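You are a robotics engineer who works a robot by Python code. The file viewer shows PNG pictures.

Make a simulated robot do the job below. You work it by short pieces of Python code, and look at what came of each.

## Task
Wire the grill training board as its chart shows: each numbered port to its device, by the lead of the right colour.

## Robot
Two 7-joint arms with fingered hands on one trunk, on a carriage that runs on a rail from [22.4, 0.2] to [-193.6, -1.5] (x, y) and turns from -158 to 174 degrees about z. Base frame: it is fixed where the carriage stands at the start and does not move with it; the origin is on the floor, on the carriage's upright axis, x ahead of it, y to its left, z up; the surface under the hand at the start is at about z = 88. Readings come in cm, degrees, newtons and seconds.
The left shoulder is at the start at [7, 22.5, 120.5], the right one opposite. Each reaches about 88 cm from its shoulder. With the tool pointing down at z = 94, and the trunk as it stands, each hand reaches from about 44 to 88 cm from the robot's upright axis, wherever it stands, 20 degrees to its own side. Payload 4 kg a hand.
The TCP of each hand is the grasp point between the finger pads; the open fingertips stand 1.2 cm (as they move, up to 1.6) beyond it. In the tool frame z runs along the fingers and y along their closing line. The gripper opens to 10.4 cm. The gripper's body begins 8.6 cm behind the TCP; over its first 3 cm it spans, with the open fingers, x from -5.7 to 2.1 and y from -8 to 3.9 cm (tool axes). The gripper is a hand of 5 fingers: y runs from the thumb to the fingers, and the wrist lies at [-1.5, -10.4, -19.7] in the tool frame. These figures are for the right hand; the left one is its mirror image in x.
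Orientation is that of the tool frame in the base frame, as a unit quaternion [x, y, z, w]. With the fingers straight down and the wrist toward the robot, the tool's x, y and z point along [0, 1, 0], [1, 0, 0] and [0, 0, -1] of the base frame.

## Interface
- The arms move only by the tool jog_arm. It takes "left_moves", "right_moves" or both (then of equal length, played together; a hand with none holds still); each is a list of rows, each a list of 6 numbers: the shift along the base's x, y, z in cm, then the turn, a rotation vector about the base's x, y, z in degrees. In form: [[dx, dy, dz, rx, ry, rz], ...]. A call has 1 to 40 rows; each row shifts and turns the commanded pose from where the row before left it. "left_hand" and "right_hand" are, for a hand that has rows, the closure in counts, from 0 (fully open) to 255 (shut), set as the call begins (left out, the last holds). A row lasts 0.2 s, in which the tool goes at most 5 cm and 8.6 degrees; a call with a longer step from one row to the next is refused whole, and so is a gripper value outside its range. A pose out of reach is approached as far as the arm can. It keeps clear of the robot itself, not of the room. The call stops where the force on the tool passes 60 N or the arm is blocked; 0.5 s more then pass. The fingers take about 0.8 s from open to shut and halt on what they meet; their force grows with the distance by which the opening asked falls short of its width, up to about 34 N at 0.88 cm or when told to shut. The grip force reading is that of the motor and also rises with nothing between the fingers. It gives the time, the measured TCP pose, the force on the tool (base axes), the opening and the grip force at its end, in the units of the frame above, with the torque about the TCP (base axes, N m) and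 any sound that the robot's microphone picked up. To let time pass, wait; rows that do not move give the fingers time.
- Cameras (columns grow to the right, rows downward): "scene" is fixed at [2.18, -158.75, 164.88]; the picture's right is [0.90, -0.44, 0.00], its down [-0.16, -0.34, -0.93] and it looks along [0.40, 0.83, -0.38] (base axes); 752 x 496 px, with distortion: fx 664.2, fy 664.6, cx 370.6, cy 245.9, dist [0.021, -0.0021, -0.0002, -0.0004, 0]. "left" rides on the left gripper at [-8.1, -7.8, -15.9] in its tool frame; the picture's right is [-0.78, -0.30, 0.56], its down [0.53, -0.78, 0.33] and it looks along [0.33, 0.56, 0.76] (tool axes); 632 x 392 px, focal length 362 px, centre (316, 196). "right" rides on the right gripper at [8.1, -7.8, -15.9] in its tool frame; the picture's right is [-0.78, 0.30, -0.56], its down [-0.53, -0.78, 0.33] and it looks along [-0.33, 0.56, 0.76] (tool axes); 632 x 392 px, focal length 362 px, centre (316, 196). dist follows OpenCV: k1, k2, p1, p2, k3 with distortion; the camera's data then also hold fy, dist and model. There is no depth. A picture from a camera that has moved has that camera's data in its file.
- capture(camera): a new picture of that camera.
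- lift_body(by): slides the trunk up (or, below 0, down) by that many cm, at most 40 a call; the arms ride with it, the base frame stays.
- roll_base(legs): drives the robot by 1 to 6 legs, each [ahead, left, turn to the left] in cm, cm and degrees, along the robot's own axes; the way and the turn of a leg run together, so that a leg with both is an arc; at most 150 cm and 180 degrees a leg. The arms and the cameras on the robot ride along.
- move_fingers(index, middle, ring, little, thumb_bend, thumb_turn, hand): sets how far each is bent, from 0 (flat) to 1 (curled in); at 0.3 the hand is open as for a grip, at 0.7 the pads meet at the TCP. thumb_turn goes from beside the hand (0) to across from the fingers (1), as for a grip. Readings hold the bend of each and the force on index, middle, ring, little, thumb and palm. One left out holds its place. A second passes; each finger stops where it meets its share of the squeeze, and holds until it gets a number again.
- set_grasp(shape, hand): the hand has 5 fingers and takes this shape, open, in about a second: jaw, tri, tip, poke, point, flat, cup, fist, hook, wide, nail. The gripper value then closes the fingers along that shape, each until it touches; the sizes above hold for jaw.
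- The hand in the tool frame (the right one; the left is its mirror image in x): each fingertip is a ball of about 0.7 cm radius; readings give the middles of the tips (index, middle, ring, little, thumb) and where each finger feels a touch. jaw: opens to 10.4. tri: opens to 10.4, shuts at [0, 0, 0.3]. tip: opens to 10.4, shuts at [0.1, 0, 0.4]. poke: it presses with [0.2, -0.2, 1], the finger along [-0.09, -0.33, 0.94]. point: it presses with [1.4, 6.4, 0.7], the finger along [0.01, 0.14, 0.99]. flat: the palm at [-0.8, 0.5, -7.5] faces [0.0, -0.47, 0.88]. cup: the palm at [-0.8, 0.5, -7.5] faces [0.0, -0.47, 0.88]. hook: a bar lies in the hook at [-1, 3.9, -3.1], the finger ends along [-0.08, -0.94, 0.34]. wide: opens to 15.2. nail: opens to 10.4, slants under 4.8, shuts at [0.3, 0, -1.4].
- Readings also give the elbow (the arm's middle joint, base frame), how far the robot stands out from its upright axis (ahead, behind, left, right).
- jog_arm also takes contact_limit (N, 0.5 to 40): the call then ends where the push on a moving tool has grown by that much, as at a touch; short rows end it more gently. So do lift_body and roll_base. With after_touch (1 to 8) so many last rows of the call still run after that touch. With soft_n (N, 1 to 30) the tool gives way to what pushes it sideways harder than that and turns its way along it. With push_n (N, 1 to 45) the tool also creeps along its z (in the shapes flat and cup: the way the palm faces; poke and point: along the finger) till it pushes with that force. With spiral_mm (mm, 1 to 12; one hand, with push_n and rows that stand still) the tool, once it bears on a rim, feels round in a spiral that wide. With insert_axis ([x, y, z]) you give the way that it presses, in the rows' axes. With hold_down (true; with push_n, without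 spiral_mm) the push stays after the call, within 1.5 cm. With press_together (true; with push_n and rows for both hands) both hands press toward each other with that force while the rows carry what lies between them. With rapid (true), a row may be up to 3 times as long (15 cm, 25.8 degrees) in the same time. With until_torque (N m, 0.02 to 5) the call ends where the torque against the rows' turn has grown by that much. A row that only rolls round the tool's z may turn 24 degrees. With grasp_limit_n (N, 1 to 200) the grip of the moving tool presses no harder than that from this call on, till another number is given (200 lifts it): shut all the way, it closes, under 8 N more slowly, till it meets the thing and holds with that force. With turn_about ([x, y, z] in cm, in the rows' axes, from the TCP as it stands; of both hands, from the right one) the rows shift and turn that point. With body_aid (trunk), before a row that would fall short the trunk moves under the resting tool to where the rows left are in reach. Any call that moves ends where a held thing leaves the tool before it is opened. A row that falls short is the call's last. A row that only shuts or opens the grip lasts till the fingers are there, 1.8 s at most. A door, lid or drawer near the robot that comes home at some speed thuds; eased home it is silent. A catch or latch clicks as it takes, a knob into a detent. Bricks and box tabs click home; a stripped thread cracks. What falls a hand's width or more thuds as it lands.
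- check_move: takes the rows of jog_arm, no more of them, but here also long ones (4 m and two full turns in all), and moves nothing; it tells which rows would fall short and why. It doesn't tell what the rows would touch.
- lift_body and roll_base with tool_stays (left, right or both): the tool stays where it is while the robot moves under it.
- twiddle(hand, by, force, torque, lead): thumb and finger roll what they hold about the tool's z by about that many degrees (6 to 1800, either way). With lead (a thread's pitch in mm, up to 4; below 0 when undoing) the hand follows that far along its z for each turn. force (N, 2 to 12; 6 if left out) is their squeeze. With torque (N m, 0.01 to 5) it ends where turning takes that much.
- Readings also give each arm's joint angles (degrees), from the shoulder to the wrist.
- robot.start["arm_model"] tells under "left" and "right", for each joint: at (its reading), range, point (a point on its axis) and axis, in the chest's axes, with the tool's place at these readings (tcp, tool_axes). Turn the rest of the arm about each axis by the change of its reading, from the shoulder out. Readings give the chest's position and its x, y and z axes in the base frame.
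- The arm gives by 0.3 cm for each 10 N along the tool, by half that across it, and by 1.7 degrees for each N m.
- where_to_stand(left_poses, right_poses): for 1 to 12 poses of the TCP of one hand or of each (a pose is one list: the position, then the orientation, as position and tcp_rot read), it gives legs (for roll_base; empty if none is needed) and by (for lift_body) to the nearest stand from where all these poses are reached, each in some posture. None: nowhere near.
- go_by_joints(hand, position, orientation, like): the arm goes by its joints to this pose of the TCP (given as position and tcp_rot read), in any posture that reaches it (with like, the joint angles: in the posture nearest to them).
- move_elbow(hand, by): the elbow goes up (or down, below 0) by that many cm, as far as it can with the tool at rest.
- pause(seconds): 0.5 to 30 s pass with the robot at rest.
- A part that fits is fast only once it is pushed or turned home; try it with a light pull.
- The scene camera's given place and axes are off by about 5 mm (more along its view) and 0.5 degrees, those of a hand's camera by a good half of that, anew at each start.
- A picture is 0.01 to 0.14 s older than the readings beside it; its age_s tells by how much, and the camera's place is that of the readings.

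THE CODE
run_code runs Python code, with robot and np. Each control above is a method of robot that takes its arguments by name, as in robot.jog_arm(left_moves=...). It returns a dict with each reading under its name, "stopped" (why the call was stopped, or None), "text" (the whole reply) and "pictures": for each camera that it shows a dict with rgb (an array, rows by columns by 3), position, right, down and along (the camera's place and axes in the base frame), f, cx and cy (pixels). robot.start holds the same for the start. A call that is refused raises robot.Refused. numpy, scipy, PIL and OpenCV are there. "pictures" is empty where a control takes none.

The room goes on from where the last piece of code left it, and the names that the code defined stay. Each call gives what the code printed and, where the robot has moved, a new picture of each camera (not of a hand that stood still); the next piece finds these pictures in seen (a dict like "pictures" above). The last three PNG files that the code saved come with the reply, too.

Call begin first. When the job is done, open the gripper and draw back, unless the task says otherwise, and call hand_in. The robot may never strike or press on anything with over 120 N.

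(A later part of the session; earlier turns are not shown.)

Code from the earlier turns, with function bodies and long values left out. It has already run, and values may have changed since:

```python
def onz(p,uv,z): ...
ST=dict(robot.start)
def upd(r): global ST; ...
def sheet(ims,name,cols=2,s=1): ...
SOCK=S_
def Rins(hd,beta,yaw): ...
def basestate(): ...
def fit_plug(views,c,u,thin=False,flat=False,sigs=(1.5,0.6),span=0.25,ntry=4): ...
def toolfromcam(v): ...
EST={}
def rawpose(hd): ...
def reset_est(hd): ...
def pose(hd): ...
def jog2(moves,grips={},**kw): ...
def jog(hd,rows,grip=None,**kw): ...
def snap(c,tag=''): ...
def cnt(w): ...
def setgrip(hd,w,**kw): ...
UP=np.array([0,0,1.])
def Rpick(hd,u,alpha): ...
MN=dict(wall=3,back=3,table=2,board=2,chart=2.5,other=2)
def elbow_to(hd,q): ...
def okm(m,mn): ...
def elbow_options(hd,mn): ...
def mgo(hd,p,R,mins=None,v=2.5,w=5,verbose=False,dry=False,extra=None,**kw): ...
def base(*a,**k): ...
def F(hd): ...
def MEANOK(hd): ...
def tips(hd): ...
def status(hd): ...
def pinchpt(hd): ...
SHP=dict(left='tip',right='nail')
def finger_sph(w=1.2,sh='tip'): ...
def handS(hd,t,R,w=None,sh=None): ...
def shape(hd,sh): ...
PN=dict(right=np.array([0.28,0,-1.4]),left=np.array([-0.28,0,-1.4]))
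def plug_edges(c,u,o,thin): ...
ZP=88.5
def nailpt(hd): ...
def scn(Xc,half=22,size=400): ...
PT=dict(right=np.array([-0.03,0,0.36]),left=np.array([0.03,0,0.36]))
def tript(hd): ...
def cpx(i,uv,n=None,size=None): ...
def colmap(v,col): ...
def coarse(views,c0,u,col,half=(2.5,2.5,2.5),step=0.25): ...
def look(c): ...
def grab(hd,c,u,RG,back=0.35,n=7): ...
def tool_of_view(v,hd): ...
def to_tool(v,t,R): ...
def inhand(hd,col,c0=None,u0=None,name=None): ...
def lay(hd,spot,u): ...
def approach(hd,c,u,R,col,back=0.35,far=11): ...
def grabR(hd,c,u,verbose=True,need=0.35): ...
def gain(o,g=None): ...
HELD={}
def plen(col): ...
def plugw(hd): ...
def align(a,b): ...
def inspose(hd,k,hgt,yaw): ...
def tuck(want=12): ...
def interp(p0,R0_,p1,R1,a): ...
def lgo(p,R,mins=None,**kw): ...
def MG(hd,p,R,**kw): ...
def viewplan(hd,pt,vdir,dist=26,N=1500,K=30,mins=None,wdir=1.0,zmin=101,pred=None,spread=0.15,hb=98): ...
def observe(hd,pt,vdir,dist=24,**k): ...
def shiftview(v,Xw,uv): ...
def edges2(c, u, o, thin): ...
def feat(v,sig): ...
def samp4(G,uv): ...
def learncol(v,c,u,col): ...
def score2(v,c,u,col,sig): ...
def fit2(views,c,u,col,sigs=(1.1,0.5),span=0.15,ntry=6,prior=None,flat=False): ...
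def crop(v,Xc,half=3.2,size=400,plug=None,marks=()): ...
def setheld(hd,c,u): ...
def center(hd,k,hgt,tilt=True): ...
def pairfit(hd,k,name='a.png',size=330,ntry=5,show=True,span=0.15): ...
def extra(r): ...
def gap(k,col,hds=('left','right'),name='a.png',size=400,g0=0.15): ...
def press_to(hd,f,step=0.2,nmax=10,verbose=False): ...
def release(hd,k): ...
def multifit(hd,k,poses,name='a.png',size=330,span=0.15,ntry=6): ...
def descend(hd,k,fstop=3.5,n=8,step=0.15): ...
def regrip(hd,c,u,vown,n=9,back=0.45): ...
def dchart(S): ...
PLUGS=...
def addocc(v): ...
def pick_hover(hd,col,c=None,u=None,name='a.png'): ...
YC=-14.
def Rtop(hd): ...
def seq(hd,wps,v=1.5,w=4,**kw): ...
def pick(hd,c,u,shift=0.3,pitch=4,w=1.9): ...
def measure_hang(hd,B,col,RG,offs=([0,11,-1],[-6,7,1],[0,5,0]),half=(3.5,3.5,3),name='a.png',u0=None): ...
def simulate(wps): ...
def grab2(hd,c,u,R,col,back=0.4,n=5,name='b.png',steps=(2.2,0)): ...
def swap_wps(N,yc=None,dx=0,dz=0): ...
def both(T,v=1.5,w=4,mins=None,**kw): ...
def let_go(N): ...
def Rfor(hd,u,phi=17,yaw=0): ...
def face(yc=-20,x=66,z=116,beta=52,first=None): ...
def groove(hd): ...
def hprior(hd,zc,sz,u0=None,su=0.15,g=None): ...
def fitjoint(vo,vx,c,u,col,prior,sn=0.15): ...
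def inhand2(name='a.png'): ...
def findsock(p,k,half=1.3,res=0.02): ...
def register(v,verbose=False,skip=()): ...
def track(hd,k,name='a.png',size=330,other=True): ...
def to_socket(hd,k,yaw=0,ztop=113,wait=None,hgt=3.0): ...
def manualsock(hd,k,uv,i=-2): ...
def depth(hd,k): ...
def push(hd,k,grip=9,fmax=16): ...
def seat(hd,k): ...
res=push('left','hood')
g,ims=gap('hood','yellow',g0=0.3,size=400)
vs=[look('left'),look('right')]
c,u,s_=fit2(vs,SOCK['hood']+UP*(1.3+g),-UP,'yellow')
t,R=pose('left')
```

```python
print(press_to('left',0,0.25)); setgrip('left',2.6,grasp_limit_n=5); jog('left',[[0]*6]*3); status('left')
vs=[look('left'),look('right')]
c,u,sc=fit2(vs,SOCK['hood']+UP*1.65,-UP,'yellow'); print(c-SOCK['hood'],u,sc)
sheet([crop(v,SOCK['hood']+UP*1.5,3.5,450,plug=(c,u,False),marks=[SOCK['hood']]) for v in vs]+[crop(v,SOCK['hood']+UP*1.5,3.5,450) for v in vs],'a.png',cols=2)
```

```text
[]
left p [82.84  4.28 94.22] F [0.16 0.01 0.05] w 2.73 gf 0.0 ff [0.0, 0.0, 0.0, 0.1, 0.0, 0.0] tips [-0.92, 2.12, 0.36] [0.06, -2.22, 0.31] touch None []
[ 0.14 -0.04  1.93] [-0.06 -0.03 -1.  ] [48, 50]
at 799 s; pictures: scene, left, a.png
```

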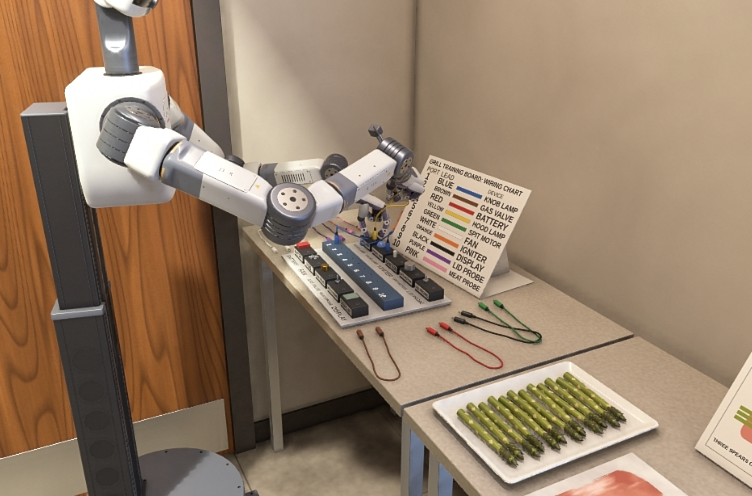

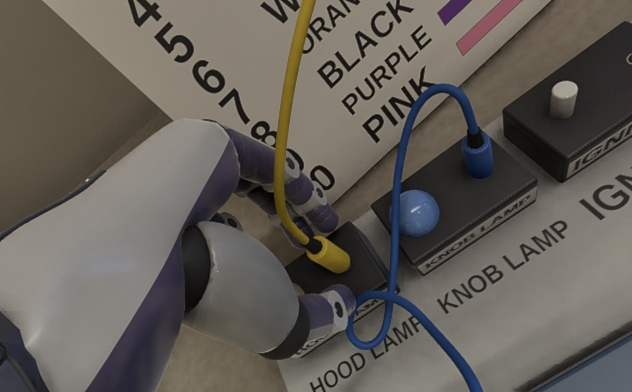

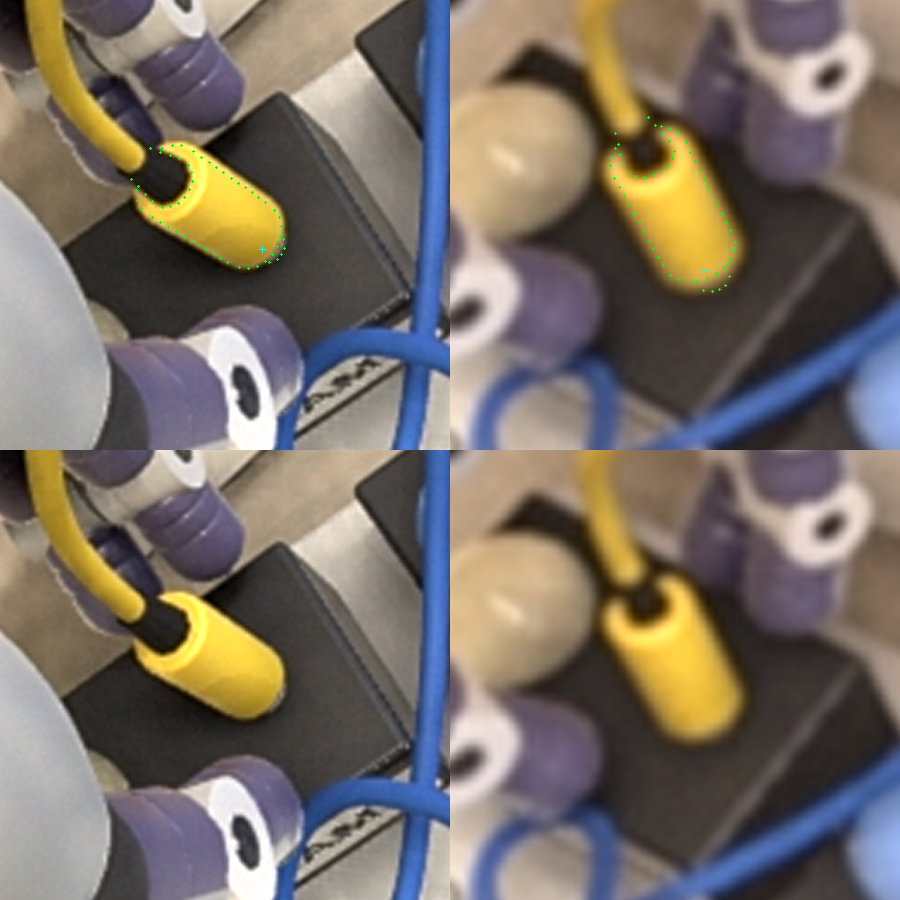

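```python
regrip('left',c,u,vs[0],n=10,back=0.55)
d,snd=descend('left','hood',18,n=10)
status('left')
vs=[look('left'),look('right')]
sheet([crop(v,SOCK['hood']+UP*1.5,3.5,450) for v in vs],'a.png',cols=2)
```

```text
regrip shift [ 0.19 -0.28  0.56]
left p [82.99  4.02 94.74] F [-0.4  -0.22  0.91] w 0.01 gf 7.4 ff [5.7, 3.6, 0.0, 0.0, 9.4, 0.1] tips [-1.04, 0.49, 0.45] [0.11, -1.24, 0.39] touch [[-0.6, 0.31, 0.36], [0.54, 0.19, 0.51], -, -, [-0.02, -0.66, 0.39]] []
   -0.53 [-0.8  -0.67  2.54] [7.4, 5.5] 11.3 0.01 []
   -0.67 [-1.38  0.33  4.74] [8.8, 7.7] 12.1 0.01 []
   -0.79 [-2.08 -0.13  7.42] [8.7, 6.5] 13.1 0.01 []
   -0.89 [-1.83  0.77  8.64] [8.7, 7.7] 13.3 0.01 []
   -1.0 [-1.95 -0.41 10.15] [8.9, 6.9] 13.7 0.01 []
   -1.09 [-1.68  0.42 12.73] [8.9, 7.8] 14.3 0.01 []
   -1.17 [-1.99  1.27 14.16] [8.9, 7.9] 14.9 0.01 []
   -1.23 [-2.56  1.58 15.07] [8.8, 7.9] 15.3 0.01 []
   -1.29 [-2.96  1.98 16.6 ] [9.0, 8.1] 15.7 0.01 []
   -1.35 [-2.79  1.83 18.03] [9.2, 8.3] 16.2 0.01 []
left p [83.06  4.1  93.75] F [-2.79  1.83 18.03] w 0.01 gf 9.5 ff [9.2, 8.3, 0.0, 0.0, 16.2, 0.1] tips [-1.04, 0.49, 0.45] [0.09, -1.13, 0.35] touch [[-0.55, 0.24, 0.45], [0.45, 0.19, 0.64], -, -, [0.0, -0.66, 0.35]] []
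at 810 s; pictures: scene, right, left, a.png
```

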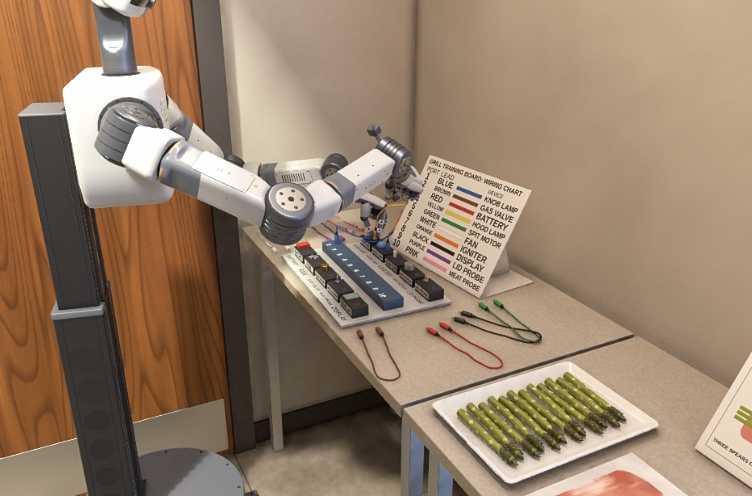

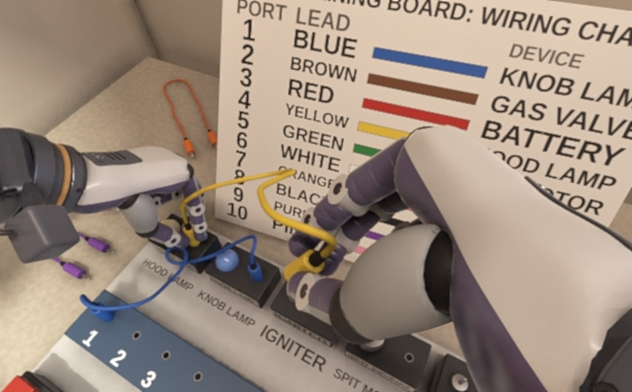

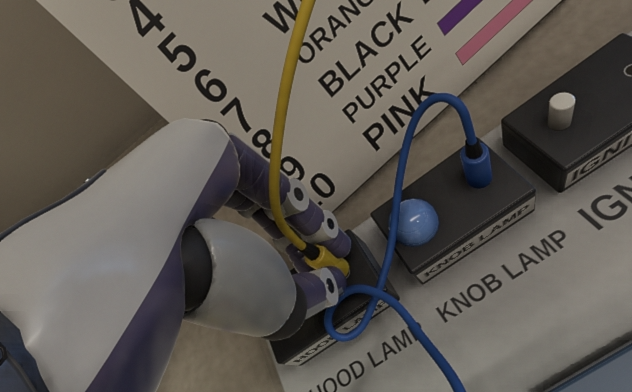

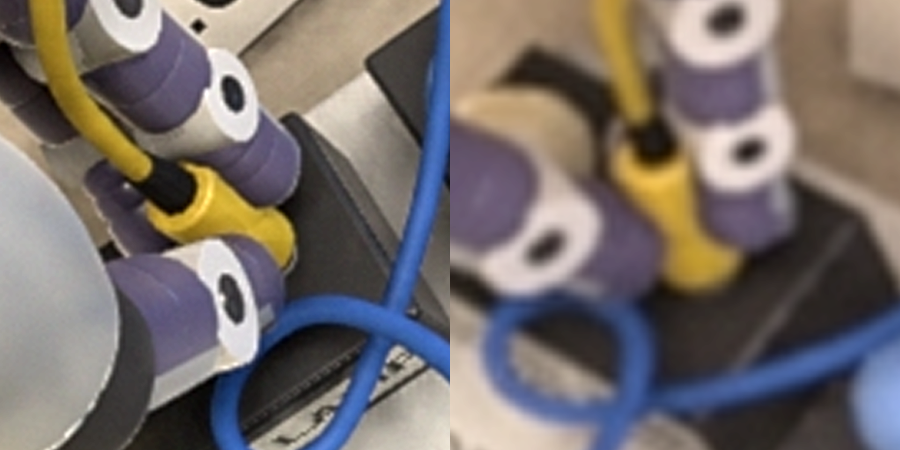

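```python
c,u,sc=fit2(vs,SOCK['hood']+UP*1.55,-UP,'yellow'); print(c-SOCK['hood'],u,sc, 'bottom',c+u*1.3-SOCK['hood'])
g,ims=gap('hood','yellow',name=None,size=450,g0=0.2)
sheet([crop(v,SOCK['hood']+UP*1.0,2.5,450,plug=(c,u,False),marks=[SOCK['hood']]) for v in vs]+ims,'a.png',cols=2)
print(SOCK['hood'],SOCK['knob'])
for v in vs: print(v['position'])
```

```text
[0.15 0.03 1.53] [-0.15 -0.06 -0.99] [38, 39] bottom [-0.05 -0.05  0.25]
gap hood 0.58 per view [0.6  0.54] [32. 21.]
[82.75  4.02 91.94] [82.52 -4.77 91.94]
[ 74.35   0.05 109.99]
[ 71.53 -19.31 129.27]
at 810 s; pictures: a.png
```

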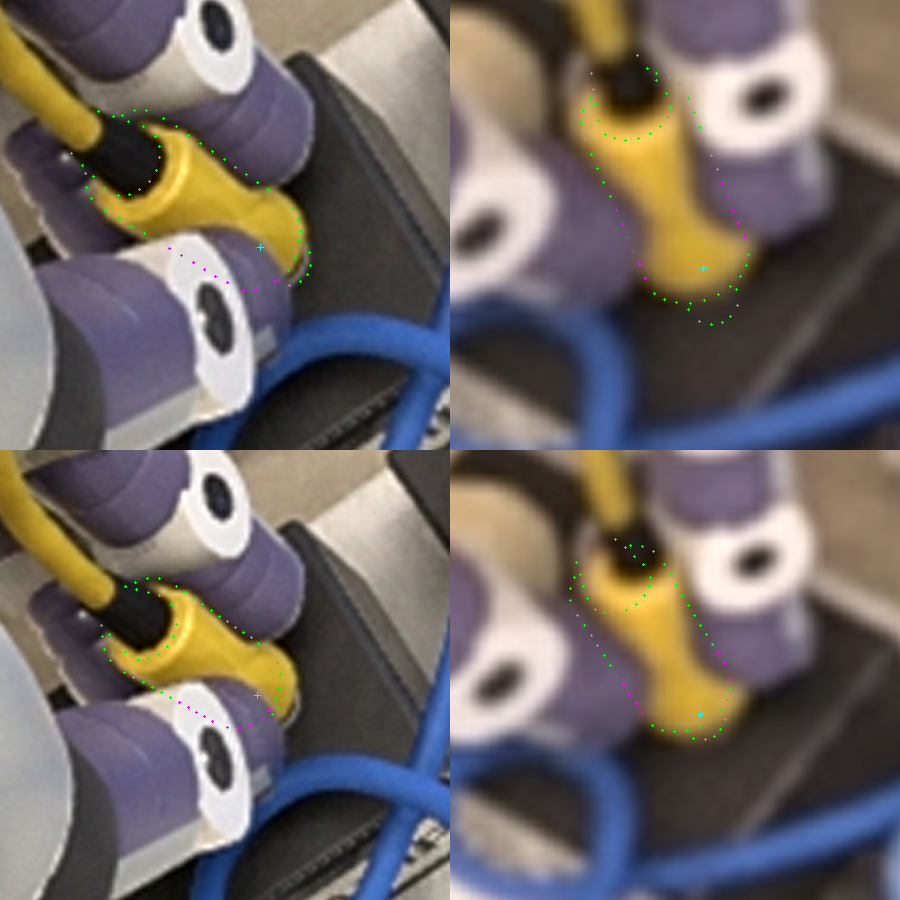

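```python
for i in range(3):
    r=jog('left',[[-0.1,0.0,0.02,0,0,0]]+[[0]*6]*2); print(F('left'),ST['left_finger forces'],extra(r))
    if extra(r):break
vs=[look('left'),look('right')]
c,u,sc=fit2(vs,SOCK['hood']+UP*1.55,-UP,'yellow'); print(c-SOCK['hood'],u,sc, 'bottom',c+u*1.3-SOCK['hood'])
sheet([crop(v,SOCK['hood']+UP*1.0,2.5,450,plug=(c,u,False),marks=[SOCK['hood']]) for v in vs],'a.png',cols=2)
```

```text
[-1.6   2.74 16.65] [9.4, 9.9, 0.0, 0.0, 15.0, 0.0] []
[-1.55  2.42 16.54] [9.7, 10.0, 0.0, 0.0, 14.9, 0.0] []
[ 0.03  2.28 15.35] [10.2, 10.5, 0.0, 0.0, 13.4, 0.1] []
[0.17 0.14 1.43] [-0.12 -0.05 -0.99] [37, 40] bottom [0.01 0.08 0.14]
at 812 s; pictures: scene, a.png
```

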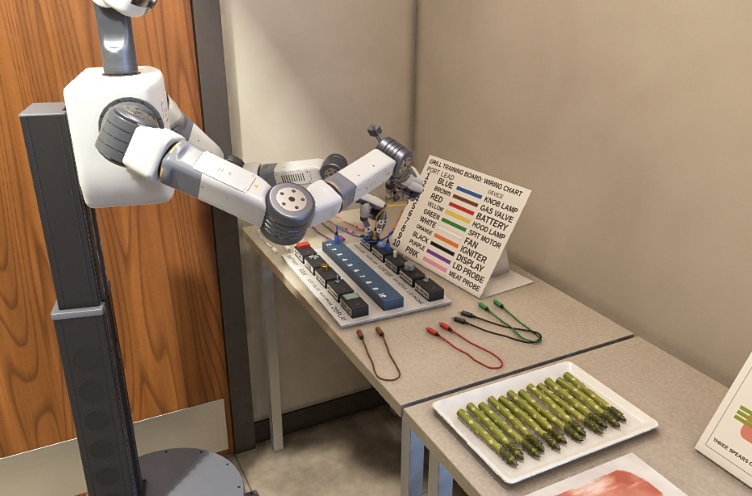

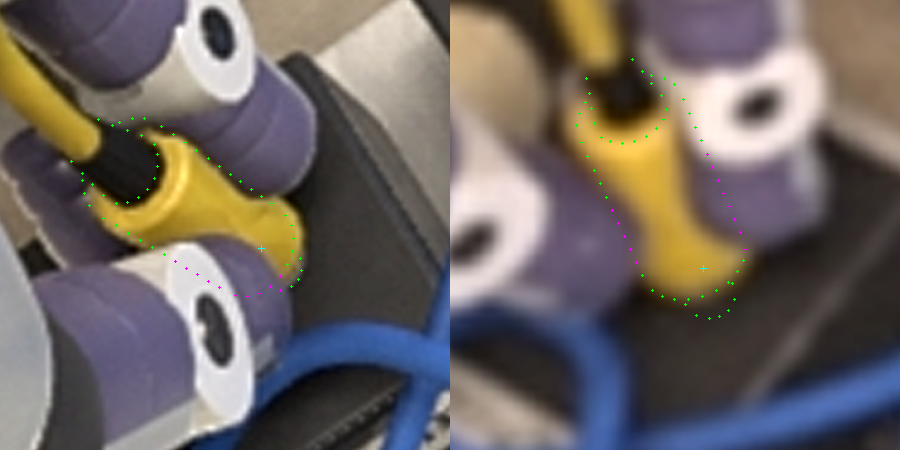

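```python
for i in range(6):
    f=F('left'); d=np.r_[np.clip(f[:2]*0.05,-0.1,0.1),-0.06 if f[2]<17 else 0]
    r=jog('left',[np.r_[d,0,0,0]]+[[0]*6]*2); print(d.round(2),F('left'),ST['left_finger forces'],extra(r))
    if extra(r):break
status('left')
vs=[look('left'),look('right')]
c,u,sc=fit2(vs,SOCK['hood']+UP*1.45,-UP,'yellow'); print(c-SOCK['hood'],u,sc, 'bottom',c+u*1.3-SOCK['hood'])
sheet([crop(v,SOCK['hood']+UP*1.0,2.5,450,marks=[SOCK['hood']]) for v in vs],'a.png',cols=2)
```

```text
[ 0.    0.1  -0.06] [-0.19  2.12 14.54] [10.4, 10.5, 0.1, 0.1, 13.2, 0.1] ['heard: snap']
left p [82.83  4.19 93.89] F [-0.19  2.12 14.54] w 0.01 gf 10.9 ff [10.4, 10.5, 0.1, 0.1, 13.2, 0.1] tips [-1.04, 0.49, 0.45] [0.09, -1.13, 0.35] touch [[-0.54, 0.38, 0.24], [0.53, 0.19, 0.88], -, -, [0.03, -0.59, 0.17]] ['heard: snap']
[0.35 0.27 0.88] [-0.08 -0.05 -1.  ] [39, 42] bottom [ 0.25  0.21 -0.41]
at 813 s; pictures: scene, left, a.png
```

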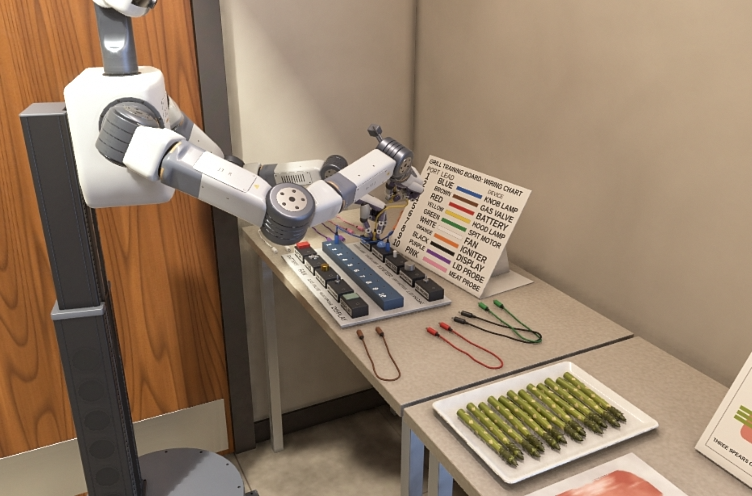

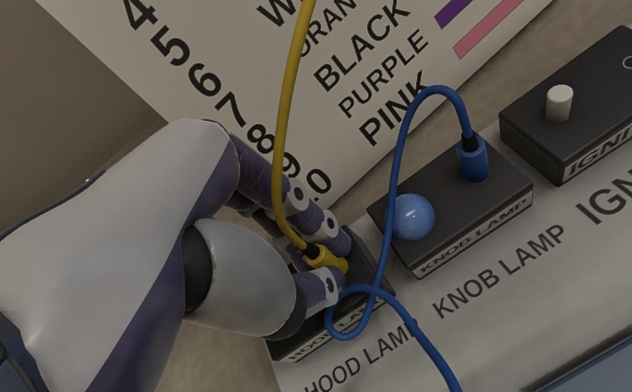

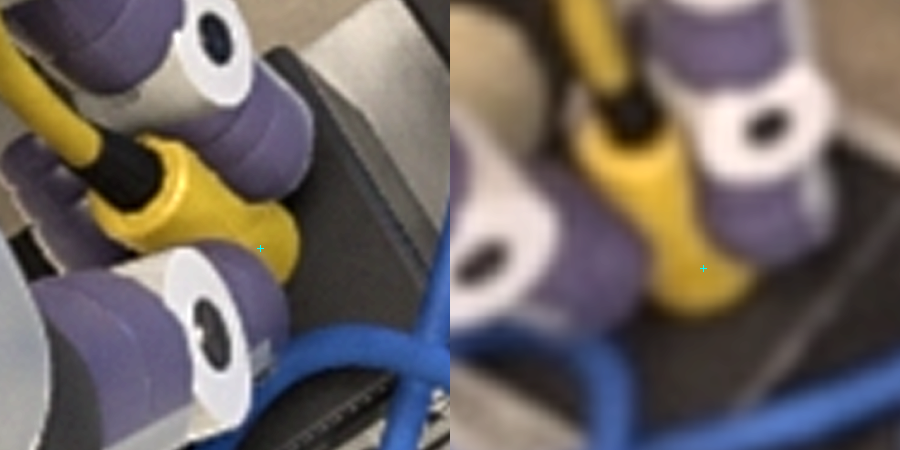

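```python
g,ims=seat('left','hood'); sheet(ims,'a.png',cols=2)
```

```text
seated at [ 0.17  0.76 13.77] []
left p [83.28  7.79 98.43] F [ 0.4 -0.2 -0.3] w 2.73 gf 0.1 ff [0.0, 0.0, 0.0, 0.0, 0.0, 0.1] tips [-0.74, 2.06, 0.37] [0.01, -2.17, 0.27] touch None []
sounds []
gap hood 0.64 per view [0.66 0.38] [24. 44.]
at 822 s; pictures: scene, left, a.png
```

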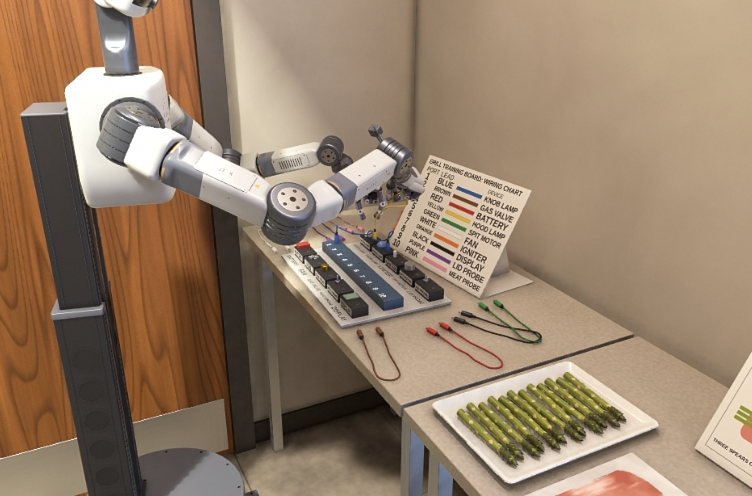

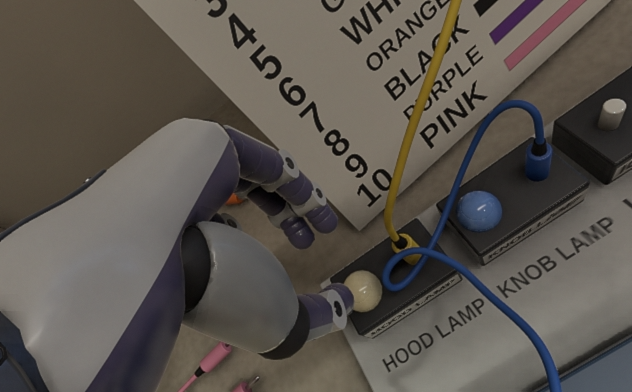

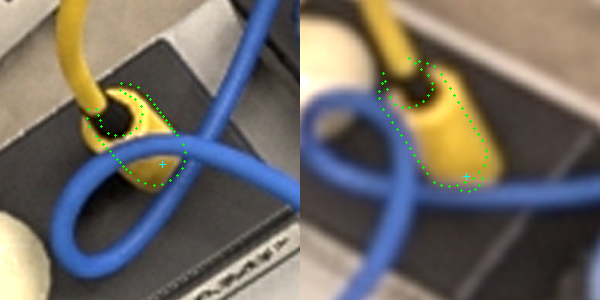

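```python
def push(hd,k,grip=9,fmax=19,grip2=10.5):
    center(hd,k,0.25);log=[];z0=depth(hd,k);cmd=0;firm=0;full=plen(HELD[hd]['col'])-1.3;res='?';f=F(hd);f0=f.copy()*0;lat=np.zeros(2)
    for i in range(26):
        st=0.15 if f[2]<8 else 0.1
        dxy=np.zeros(2)
        if firm and f[2]>3.5:
            dxy=np.clip(np.where(abs(f[:2])>0.6,f[:2],0)*0.05,-0.08,0.08)
            if np.linalg.norm(lat+dxy)>0.4:dxy*=0
            lat+=dxy
        r=jog(hd,[[dxy[0],dxy[1],-st,0,0,0]]+[[0]*6]*2);cmd+=st;f=F(hd);dz=z0-cmd;log.append('%.2f:%.1f(%.1f,%.1f)'%(dz,f[2],f[0],f[1]))
        if any('snap' in e or 'click' in e for e in extra(r)): res='snap';break
        if r['stopped'] or extra(r): res='event %s'%extra(r);break
        if not firm and f[2]>2.2:
            if dz>-0.27: res='rim';break
            jog(hd,[[0]*6]*2,255,grasp_limit_n=grip);firm=1;f=F(hd)
        if firm==1 and f[2]>6.5 and dz<-0.6 and grip2>grip:
            r=jog(hd,[[0]*6]*2,255,grasp_limit_n=grip2);firm=2;f=F(hd)
            if any('snap' in e or 'click' in e for e in extra(r)): res='snap';break
        if f[2]>fmax: res='force';break
        if dz<-(full+1.05): res='slip';break
    print('push',hd,k,res,' '.join(log),'lat',lat);status(hd);return res
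t,R=pose('left'); print(MG('left',t+[-3,3,9],R,mins=dict(board=-3),contact_limit=4))
print(to_socket('right','p4',yaw=0,wait=[-2,21,112]))
print(track('right','p4'))
```

```text
True
True
track right p4 c [ 0.23 -0.12  0.84] u [-0.11 -0.06  0.99] [42] socks ['p2', 'p3', 'p4'] vis-est [-0.04 -0.05 -0.05] tip-socket [-0.03 -0.08  2.89] tilt [0.   0.02]
(array([-0.03, -0.08,  2.89]), array([ 0.  ,  0.02, -1.  ]), 42, True)
at 837 s; pictures: scene, right, left, a.png
```

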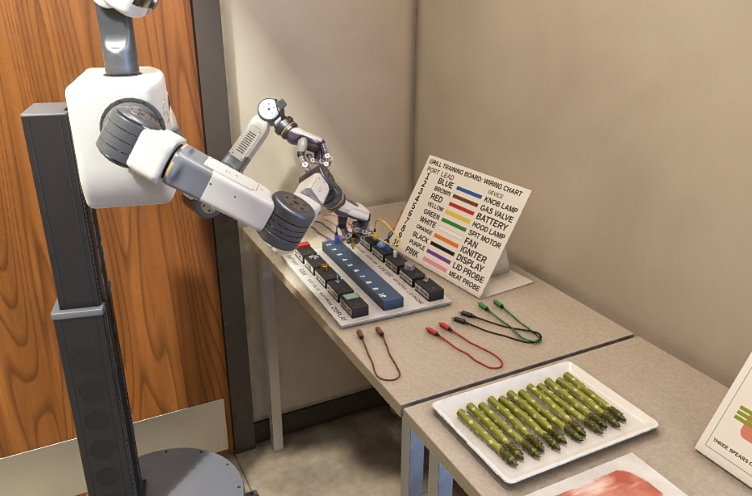

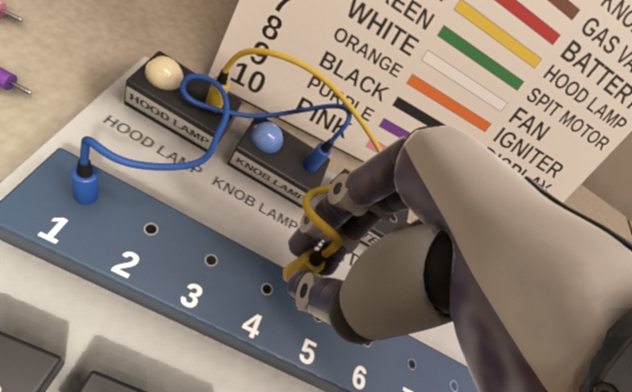

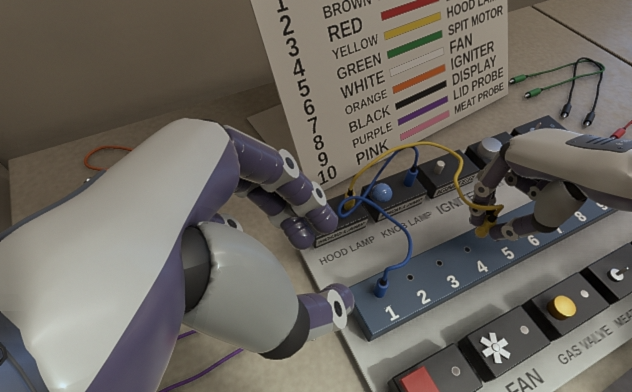

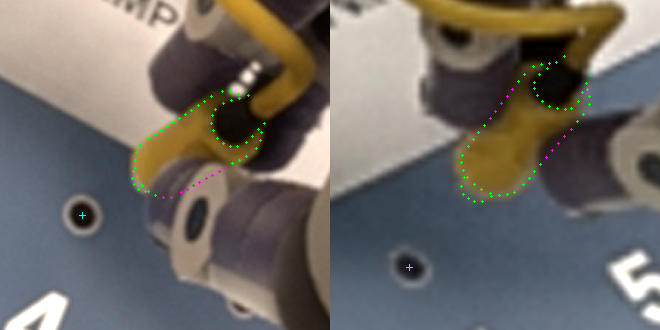

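```python
center('right','p4',1.5); d,uw,s_,ok=track('right','p4')
if ok and s_>30:
    res=push('right','p4')
    if res=='snap':
        g,ims=seat('right','p4'); sheet(ims,'b.png',cols=2)
```

```text
track right p4 c [ 0.24 -0.12  0.84] u [-0.11 -0.04  0.99] [43] socks ['p2', 'p3', 'p4'] vis-est [-0.08  0.1  -0.  ] tip-socket [-0.05  0.12  1.5 ] tilt [ 0.02 -0.  ]
push right p4 snap 0.12:-0.4(-0.7,0.1) -0.03:0.2(-0.2,0.2) -0.18:0.8(-0.2,-0.2) -0.33:2.9(-1.3,-0.3) -0.48:4.3(0.1,-0.4) -0.63:5.2(-0.0,-0.5) -0.78:7.2(-0.5,-0.8) -0.93:7.7(-0.9,0.4) -1.08:9.8(-0.9,-1.1) -1.18:9.2(-0.1,-0.9) -1.28:9.9(-0.1,-0.4) -1.38:11.5(0.1,-0.6) -1.48:11.9(-0.0,-0.2) -1.58:9.7(-0.6,0.3) lat [-0.09 -0.13]
right p [71.61 -5.64 94.04] F [-0.6   0.32  9.74] w 0.08 gf 10.3 ff [9.3, 4.2, 0.0, 0.0, 12.3, 0.0] tips [0.91, 0.72, 0.4] [0.0, -1.21, 0.38] touch [[0.62, 0.35, 0.4], [-0.52, 0.18, 0.5], -, -, [0.07, -0.58, 0.29]] ['heard: snap']
seated at [-1.79  0.23 13.68] []
right p [71.64 -9.2  99.02] F [ 0.2  0.7 -0.1] w 2.56 gf 0.1 ff [0.1, 0.0, 0.0, 0.1, 0.0, 0.0] tips [0.88, 1.98, 0.42] [-0.07, -2.06, 0.31] touch None []
sounds []
gap p4 0.22 per view [0.16 0.24] [57. 51.]
at 860 s; pictures: scene, right, a.png, b.png
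```

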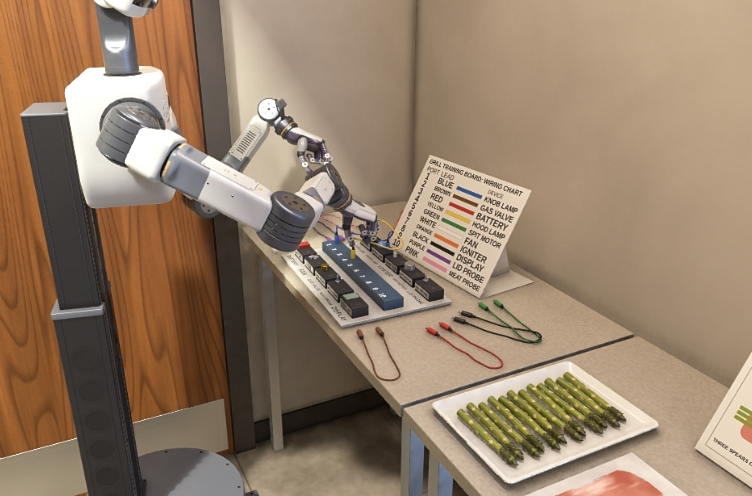

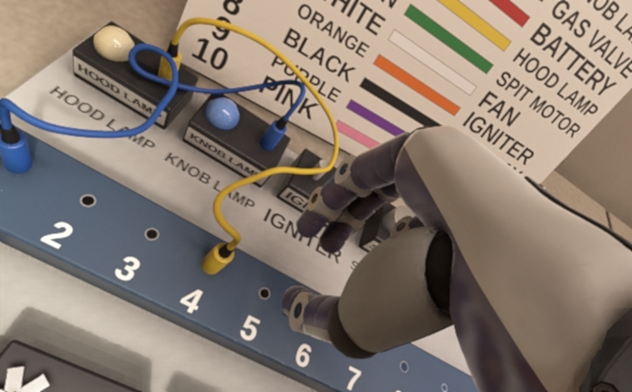

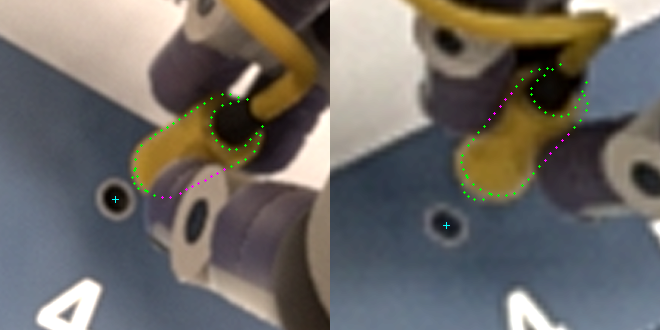

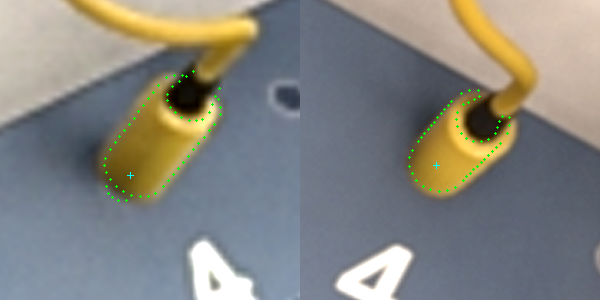

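```python
t,R=pose('right'); print(MG('right',t+[-3,-5,12],R,mins=dict(board=-3),contact_limit=4))
print(PLUGS)
```

```text
True
{'white': ([56.3, 17.5], [0, -1]), 'yellow': ([66.6, 19.3], [0.15, -1]), 'purple': ([74.1, 17.5], [0, -1]), 'pink': ([83.1, 22.0], [0.12, -1]), 'orange': ([97, 18], [-0.55, -0.83]), 'brown': ([58.0, -38.7], [0.2, 1]), 'red': ([73.4, -44], [-0.1, 1]), 'black': ([82.2, -43.2], [-0.42, 0.9]), 'green': ([91.5, -39.6], [0.03, 1])}
at 866 s; pictures: scene, right
```

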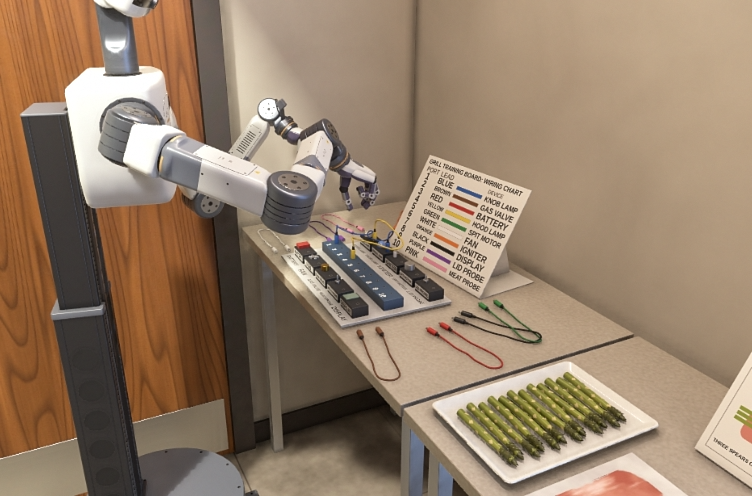

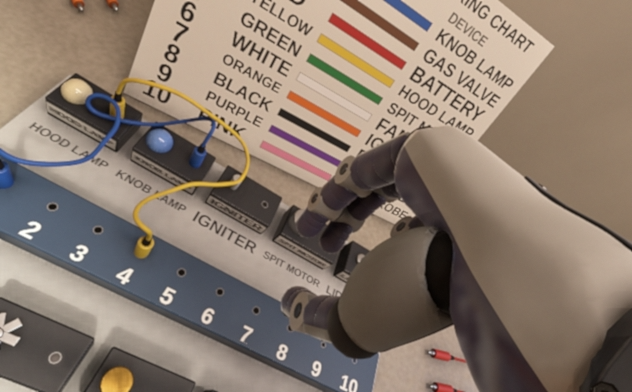

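```python
print(ST['right_fingertips']); print(ST['left_fingertips'])
print(MN,YC,PT,PN)
print(basestate(),pose('left')[0],pose('right')[0],ST['left_joint angles'],ST['right_joint angles'])
c,u=PLUGS['red'];c=np.r_[c,ZP];R=Rpick('right',np.r_[u,0],0)
mgo('right',c+[0,0,10],R,dry=True)
```

```text
[[0.88, 1.98, 0.42], [-0.8, 2.05, 0.35], [-2.49, -0.71, -5.5], [-3.6, -0.89, -6.15], [-0.07, -2.06, 0.31]]
[[-0.74, 2.06, 0.37], [0.87, 2.01, 0.47], [2.5, -0.71, -5.46], [3.65, -0.75, -6.16], [0.01, -2.17, 0.27]]
{'wall': 3, 'back': 3, 'table': 2, 'board': 2, 'chart': 2.5, 'other': 2} -14.0 {'right': array([-0.03,  0.  ,  0.36]), 'left': array([0.03, 0.  , 0.36])} {'right': array([ 0.28,  0.  , -1.4 ]), 'left': array([-0.28,  0.  , -1.4 ])}
[ 13.87 -12.3  135.08] [ 69.63  15.76 112.08] [ 68.79 -14.23 110.89] [17.4, 14.6, 22.9, 116.1, 49.8, -100.2, 16.8] [68.6, 30.2, -73.6, 107.1, 42.2, -75.6, 63.8]
right [ 62.94  47.97 -75.21  73.65  68.42 -42.93   9.81] {'wall': 52.4, 'back': 39.1, 'table': 7.8, 'board': 4.3, 'chart': 21.9, 'other': 26.1, 'err': 0.0}
at 866 s; pictures: none, as the robot has not moved
```

```python
print(MG('left',[62,14,118],Rins('left',30,10)))
print(MG('right',[68,-38,110],Rins('right',25,5)))
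print(base(14,-15,130))
m=pick_hover('right','red')
```

```text
True
True
base ('NOT MOVED', ['wall']) {'wall': -0.8, 'back': 44.4, 'table': 12.2, 'board': 12.6, 'chart': 30.5, 'err': 0.0, 'other': 48.0} {'left': array([  23.05,   35.16,   18.3 ,  136.34,   64.7 , -110.6 ,   46.94]), 'right': array([ 66.25,  54.47, -60.4 ,  87.64,  92.48, -58.5 ,  13.68])}
False
plug red [ 73.51 -44.98  88.5 ] [-0.17  0.99  0.  ] [51]
at 877 s; pictures: scene, right, left, a.png
```

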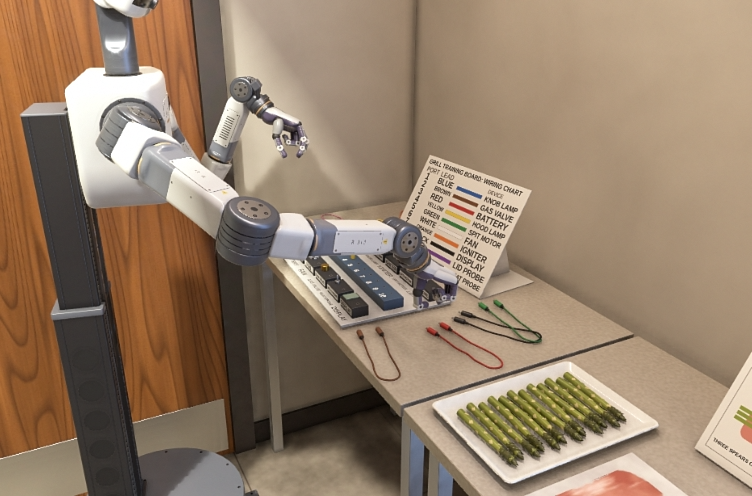

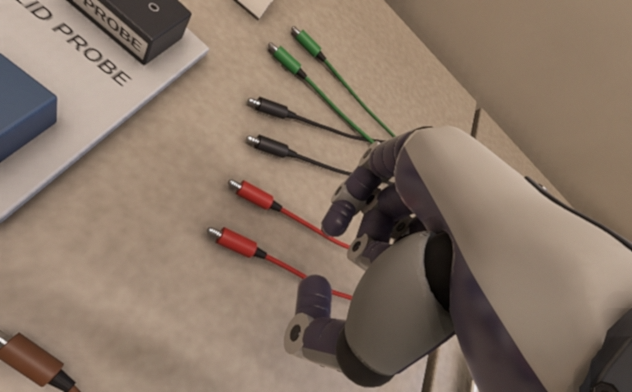

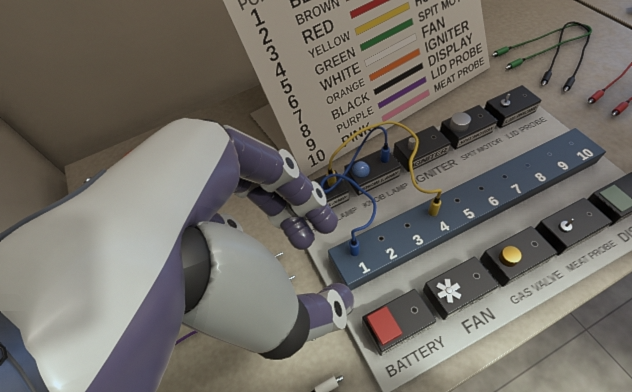

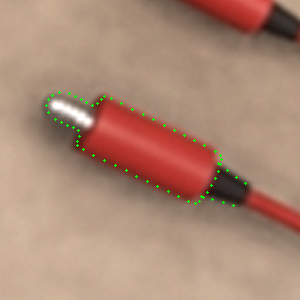

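```python
ok=pick('right',m[0],m[1]); print(ok)
v=snap('right'); sheet([crop(v,m[0]+UP*1.2,4,400),scn(m[0],10,400)],'a.png',cols=2)
```

```text
STOPPED: stopped in row 11 (right hand): the force on the tool changed by as much as was asked; the commanded pose now lies on the row's line, as far along as the tool got
nail tips z [88.77 88.74]
right p [ 73.39 -45.02  88.39] F [-0.02 -0.25 -0.52] w 0.71 gf 4.9 ff [4.7, 0.0, 0.1, 0.0, 4.8, 0.0] tips [0.27, 1.0, -1.44] [0.28, -1.26, -1.54] touch [[0.32, 0.42, -1.34], -, -, -, [0.29, -0.77, -1.36]] []
True
at 886 s; pictures: scene, right, a.png
```

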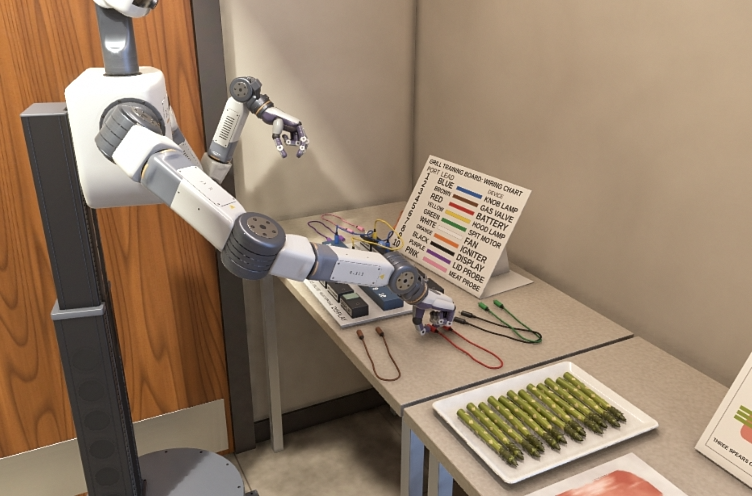

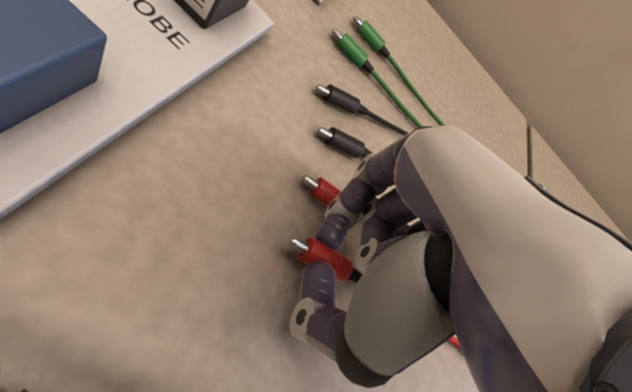

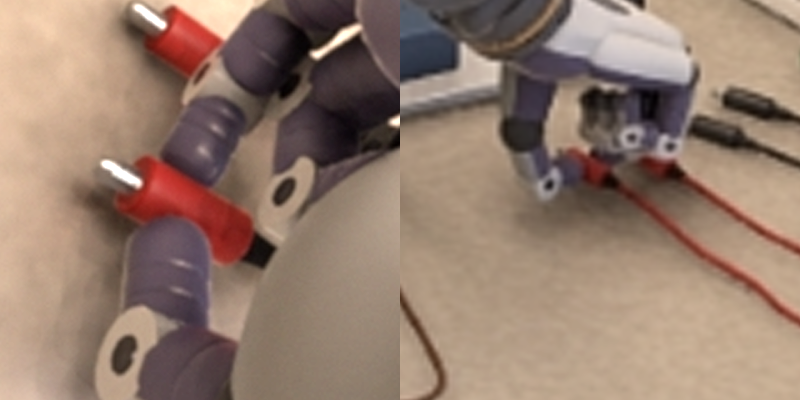

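```python
def lift_lead(N,dxy=(0,0)):
    t,R=pose(N);p=t+np.r_[dxy,0];Rh=interp(t,R,t,Rtop(N),0.5)[1]
    return seq(N,[(np.r_[p[:2],104],R),(np.r_[p[:2],120],Rh),(np.r_[p[:2],133],Rtop(N))],mins=dict(table=-2,board=-1))
ok=lift_lead('right',(-3,-3)); status('right')
if ok: print(base(None,None,141,stay=None))
print(pose('right')[0],pose('left')[0],ST['right_joint angles'],ST['left_joint angles'])
```

```text
right p [ 70.32 -47.98 132.98] F [-0.5  0.6 -0.2] w 0.71 gf 5.2 ff [4.4, 0.0, 0.1, 0.0, 4.6, 0.0] tips [0.27, 1.0, -1.44] [0.28, -1.26, -1.54] touch [[0.36, 0.49, -1.37], -, -, -, [0.33, -0.68, -1.4]] []
True
[ 70.3  -47.94 138.83] [ 62.1   14.19 124.05] [71.2, 60.9, -45.4, 71.8, 117.3, -61.2, -4.9] [17.8, 23.3, 17.4, 135.5, 53.6, -110.2, 35.2]
at 895 s; pictures: scene, right, left
```

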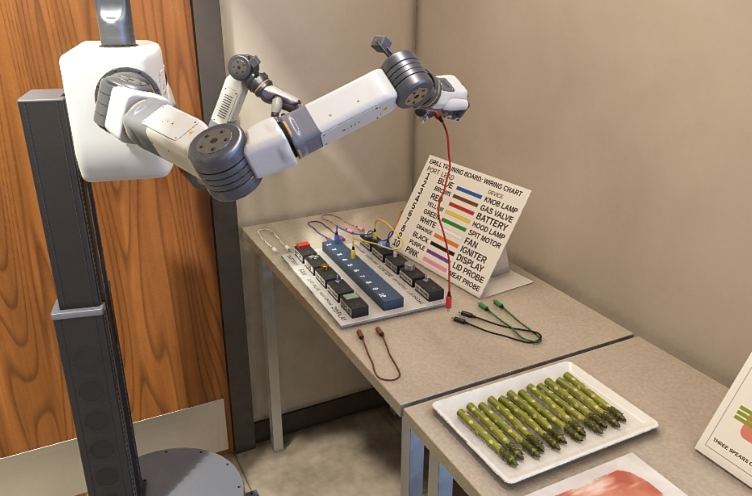

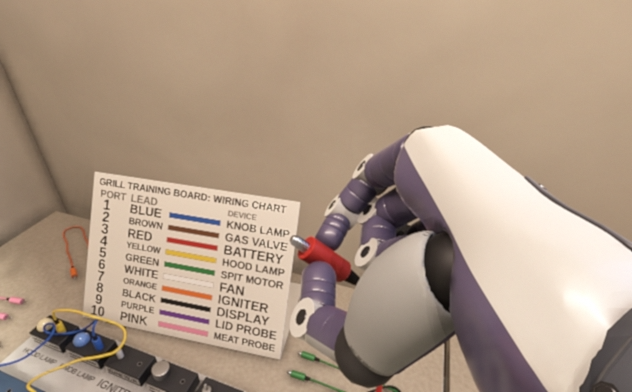

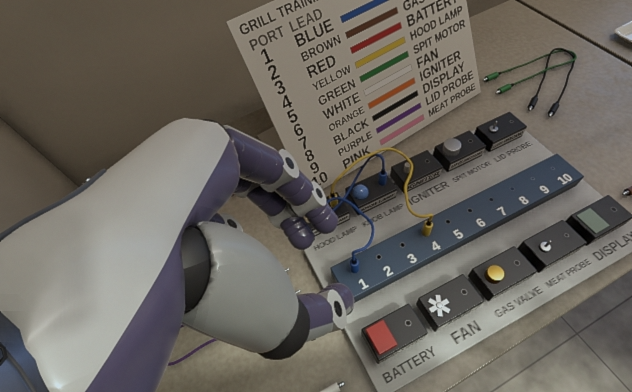

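```python
N,T,col='right','left','red'
print(MG(N,[66,-36,147],Rtop(N),v=1.5), MG(N,[64,-17,149],Rtop(N),v=1.5))
print(MG(T,[64,-2,114],Rins(T,20,0)))
print(base(8,-12,None,order='hx'))
upd(robot.pause(seconds=6))
if SHP[T]!='tri':shape(T,'tri')
setgrip(T,3.6,grasp_limit_n=5)
B=pose(N)[0]+[1,-4.6,-38]
m=measure_hang(T,B,col,Rins(T,20,0))
```

```text
True True
True
True
hang red coarse 2.44 -> [ 65.18 -20.58 111.17] [ 0.04 -0.04 -1.  ] [52, 48, 42] from upper [  1.18  -3.71 -37.92]
at 924 s; pictures: scene, right, left, a.png
```

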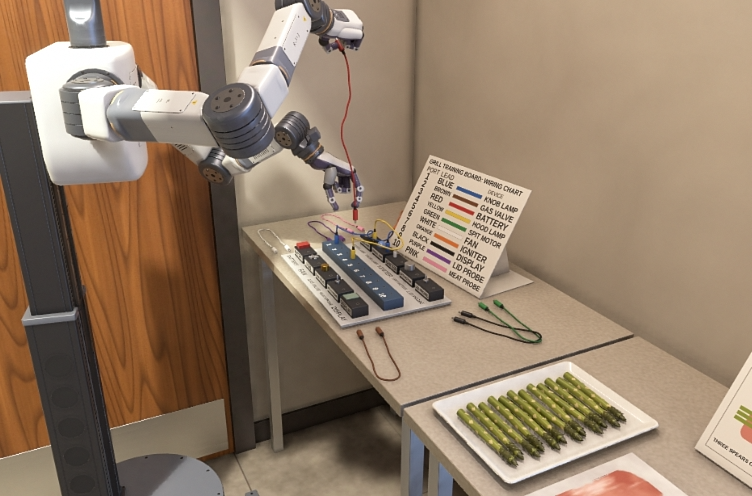

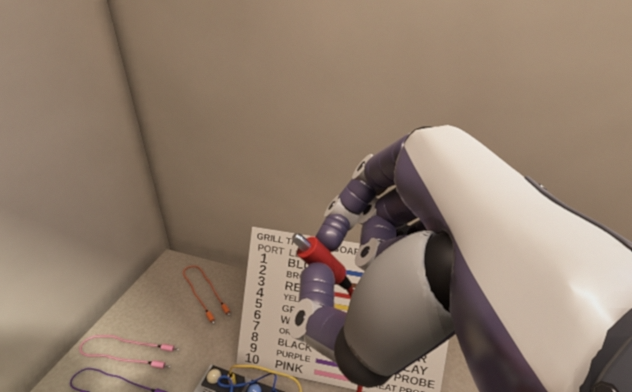

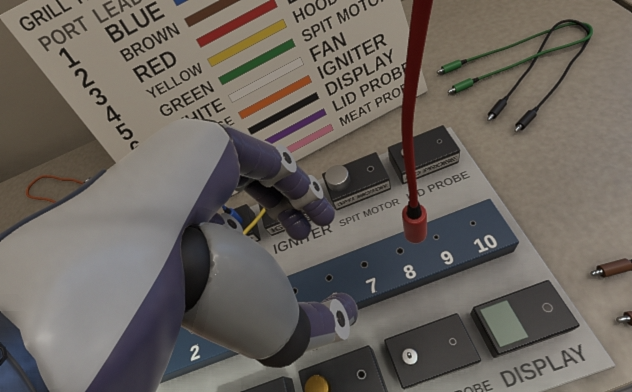

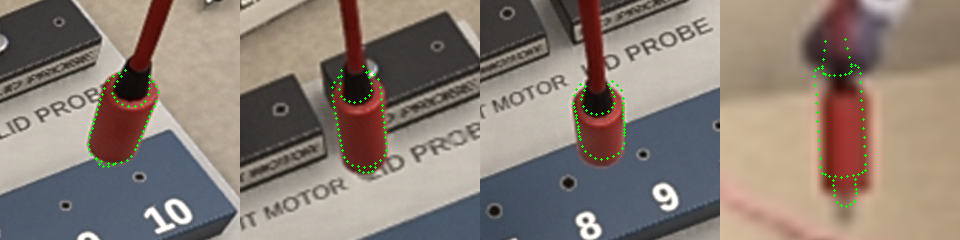

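```python
upd(robot.pause(seconds=5))
m=measure_hang(T,m[0],col,Rins(T,20,0),half=(1.5,1.5,1.5))
```

```text
hang red coarse 2.51 -> [ 65.34 -20.55 110.64] [-0.  0. -1.] [59, 56, 53] from upper [  1.34  -3.68 -38.45]
at 934 s; pictures: scene, left, a.png
```

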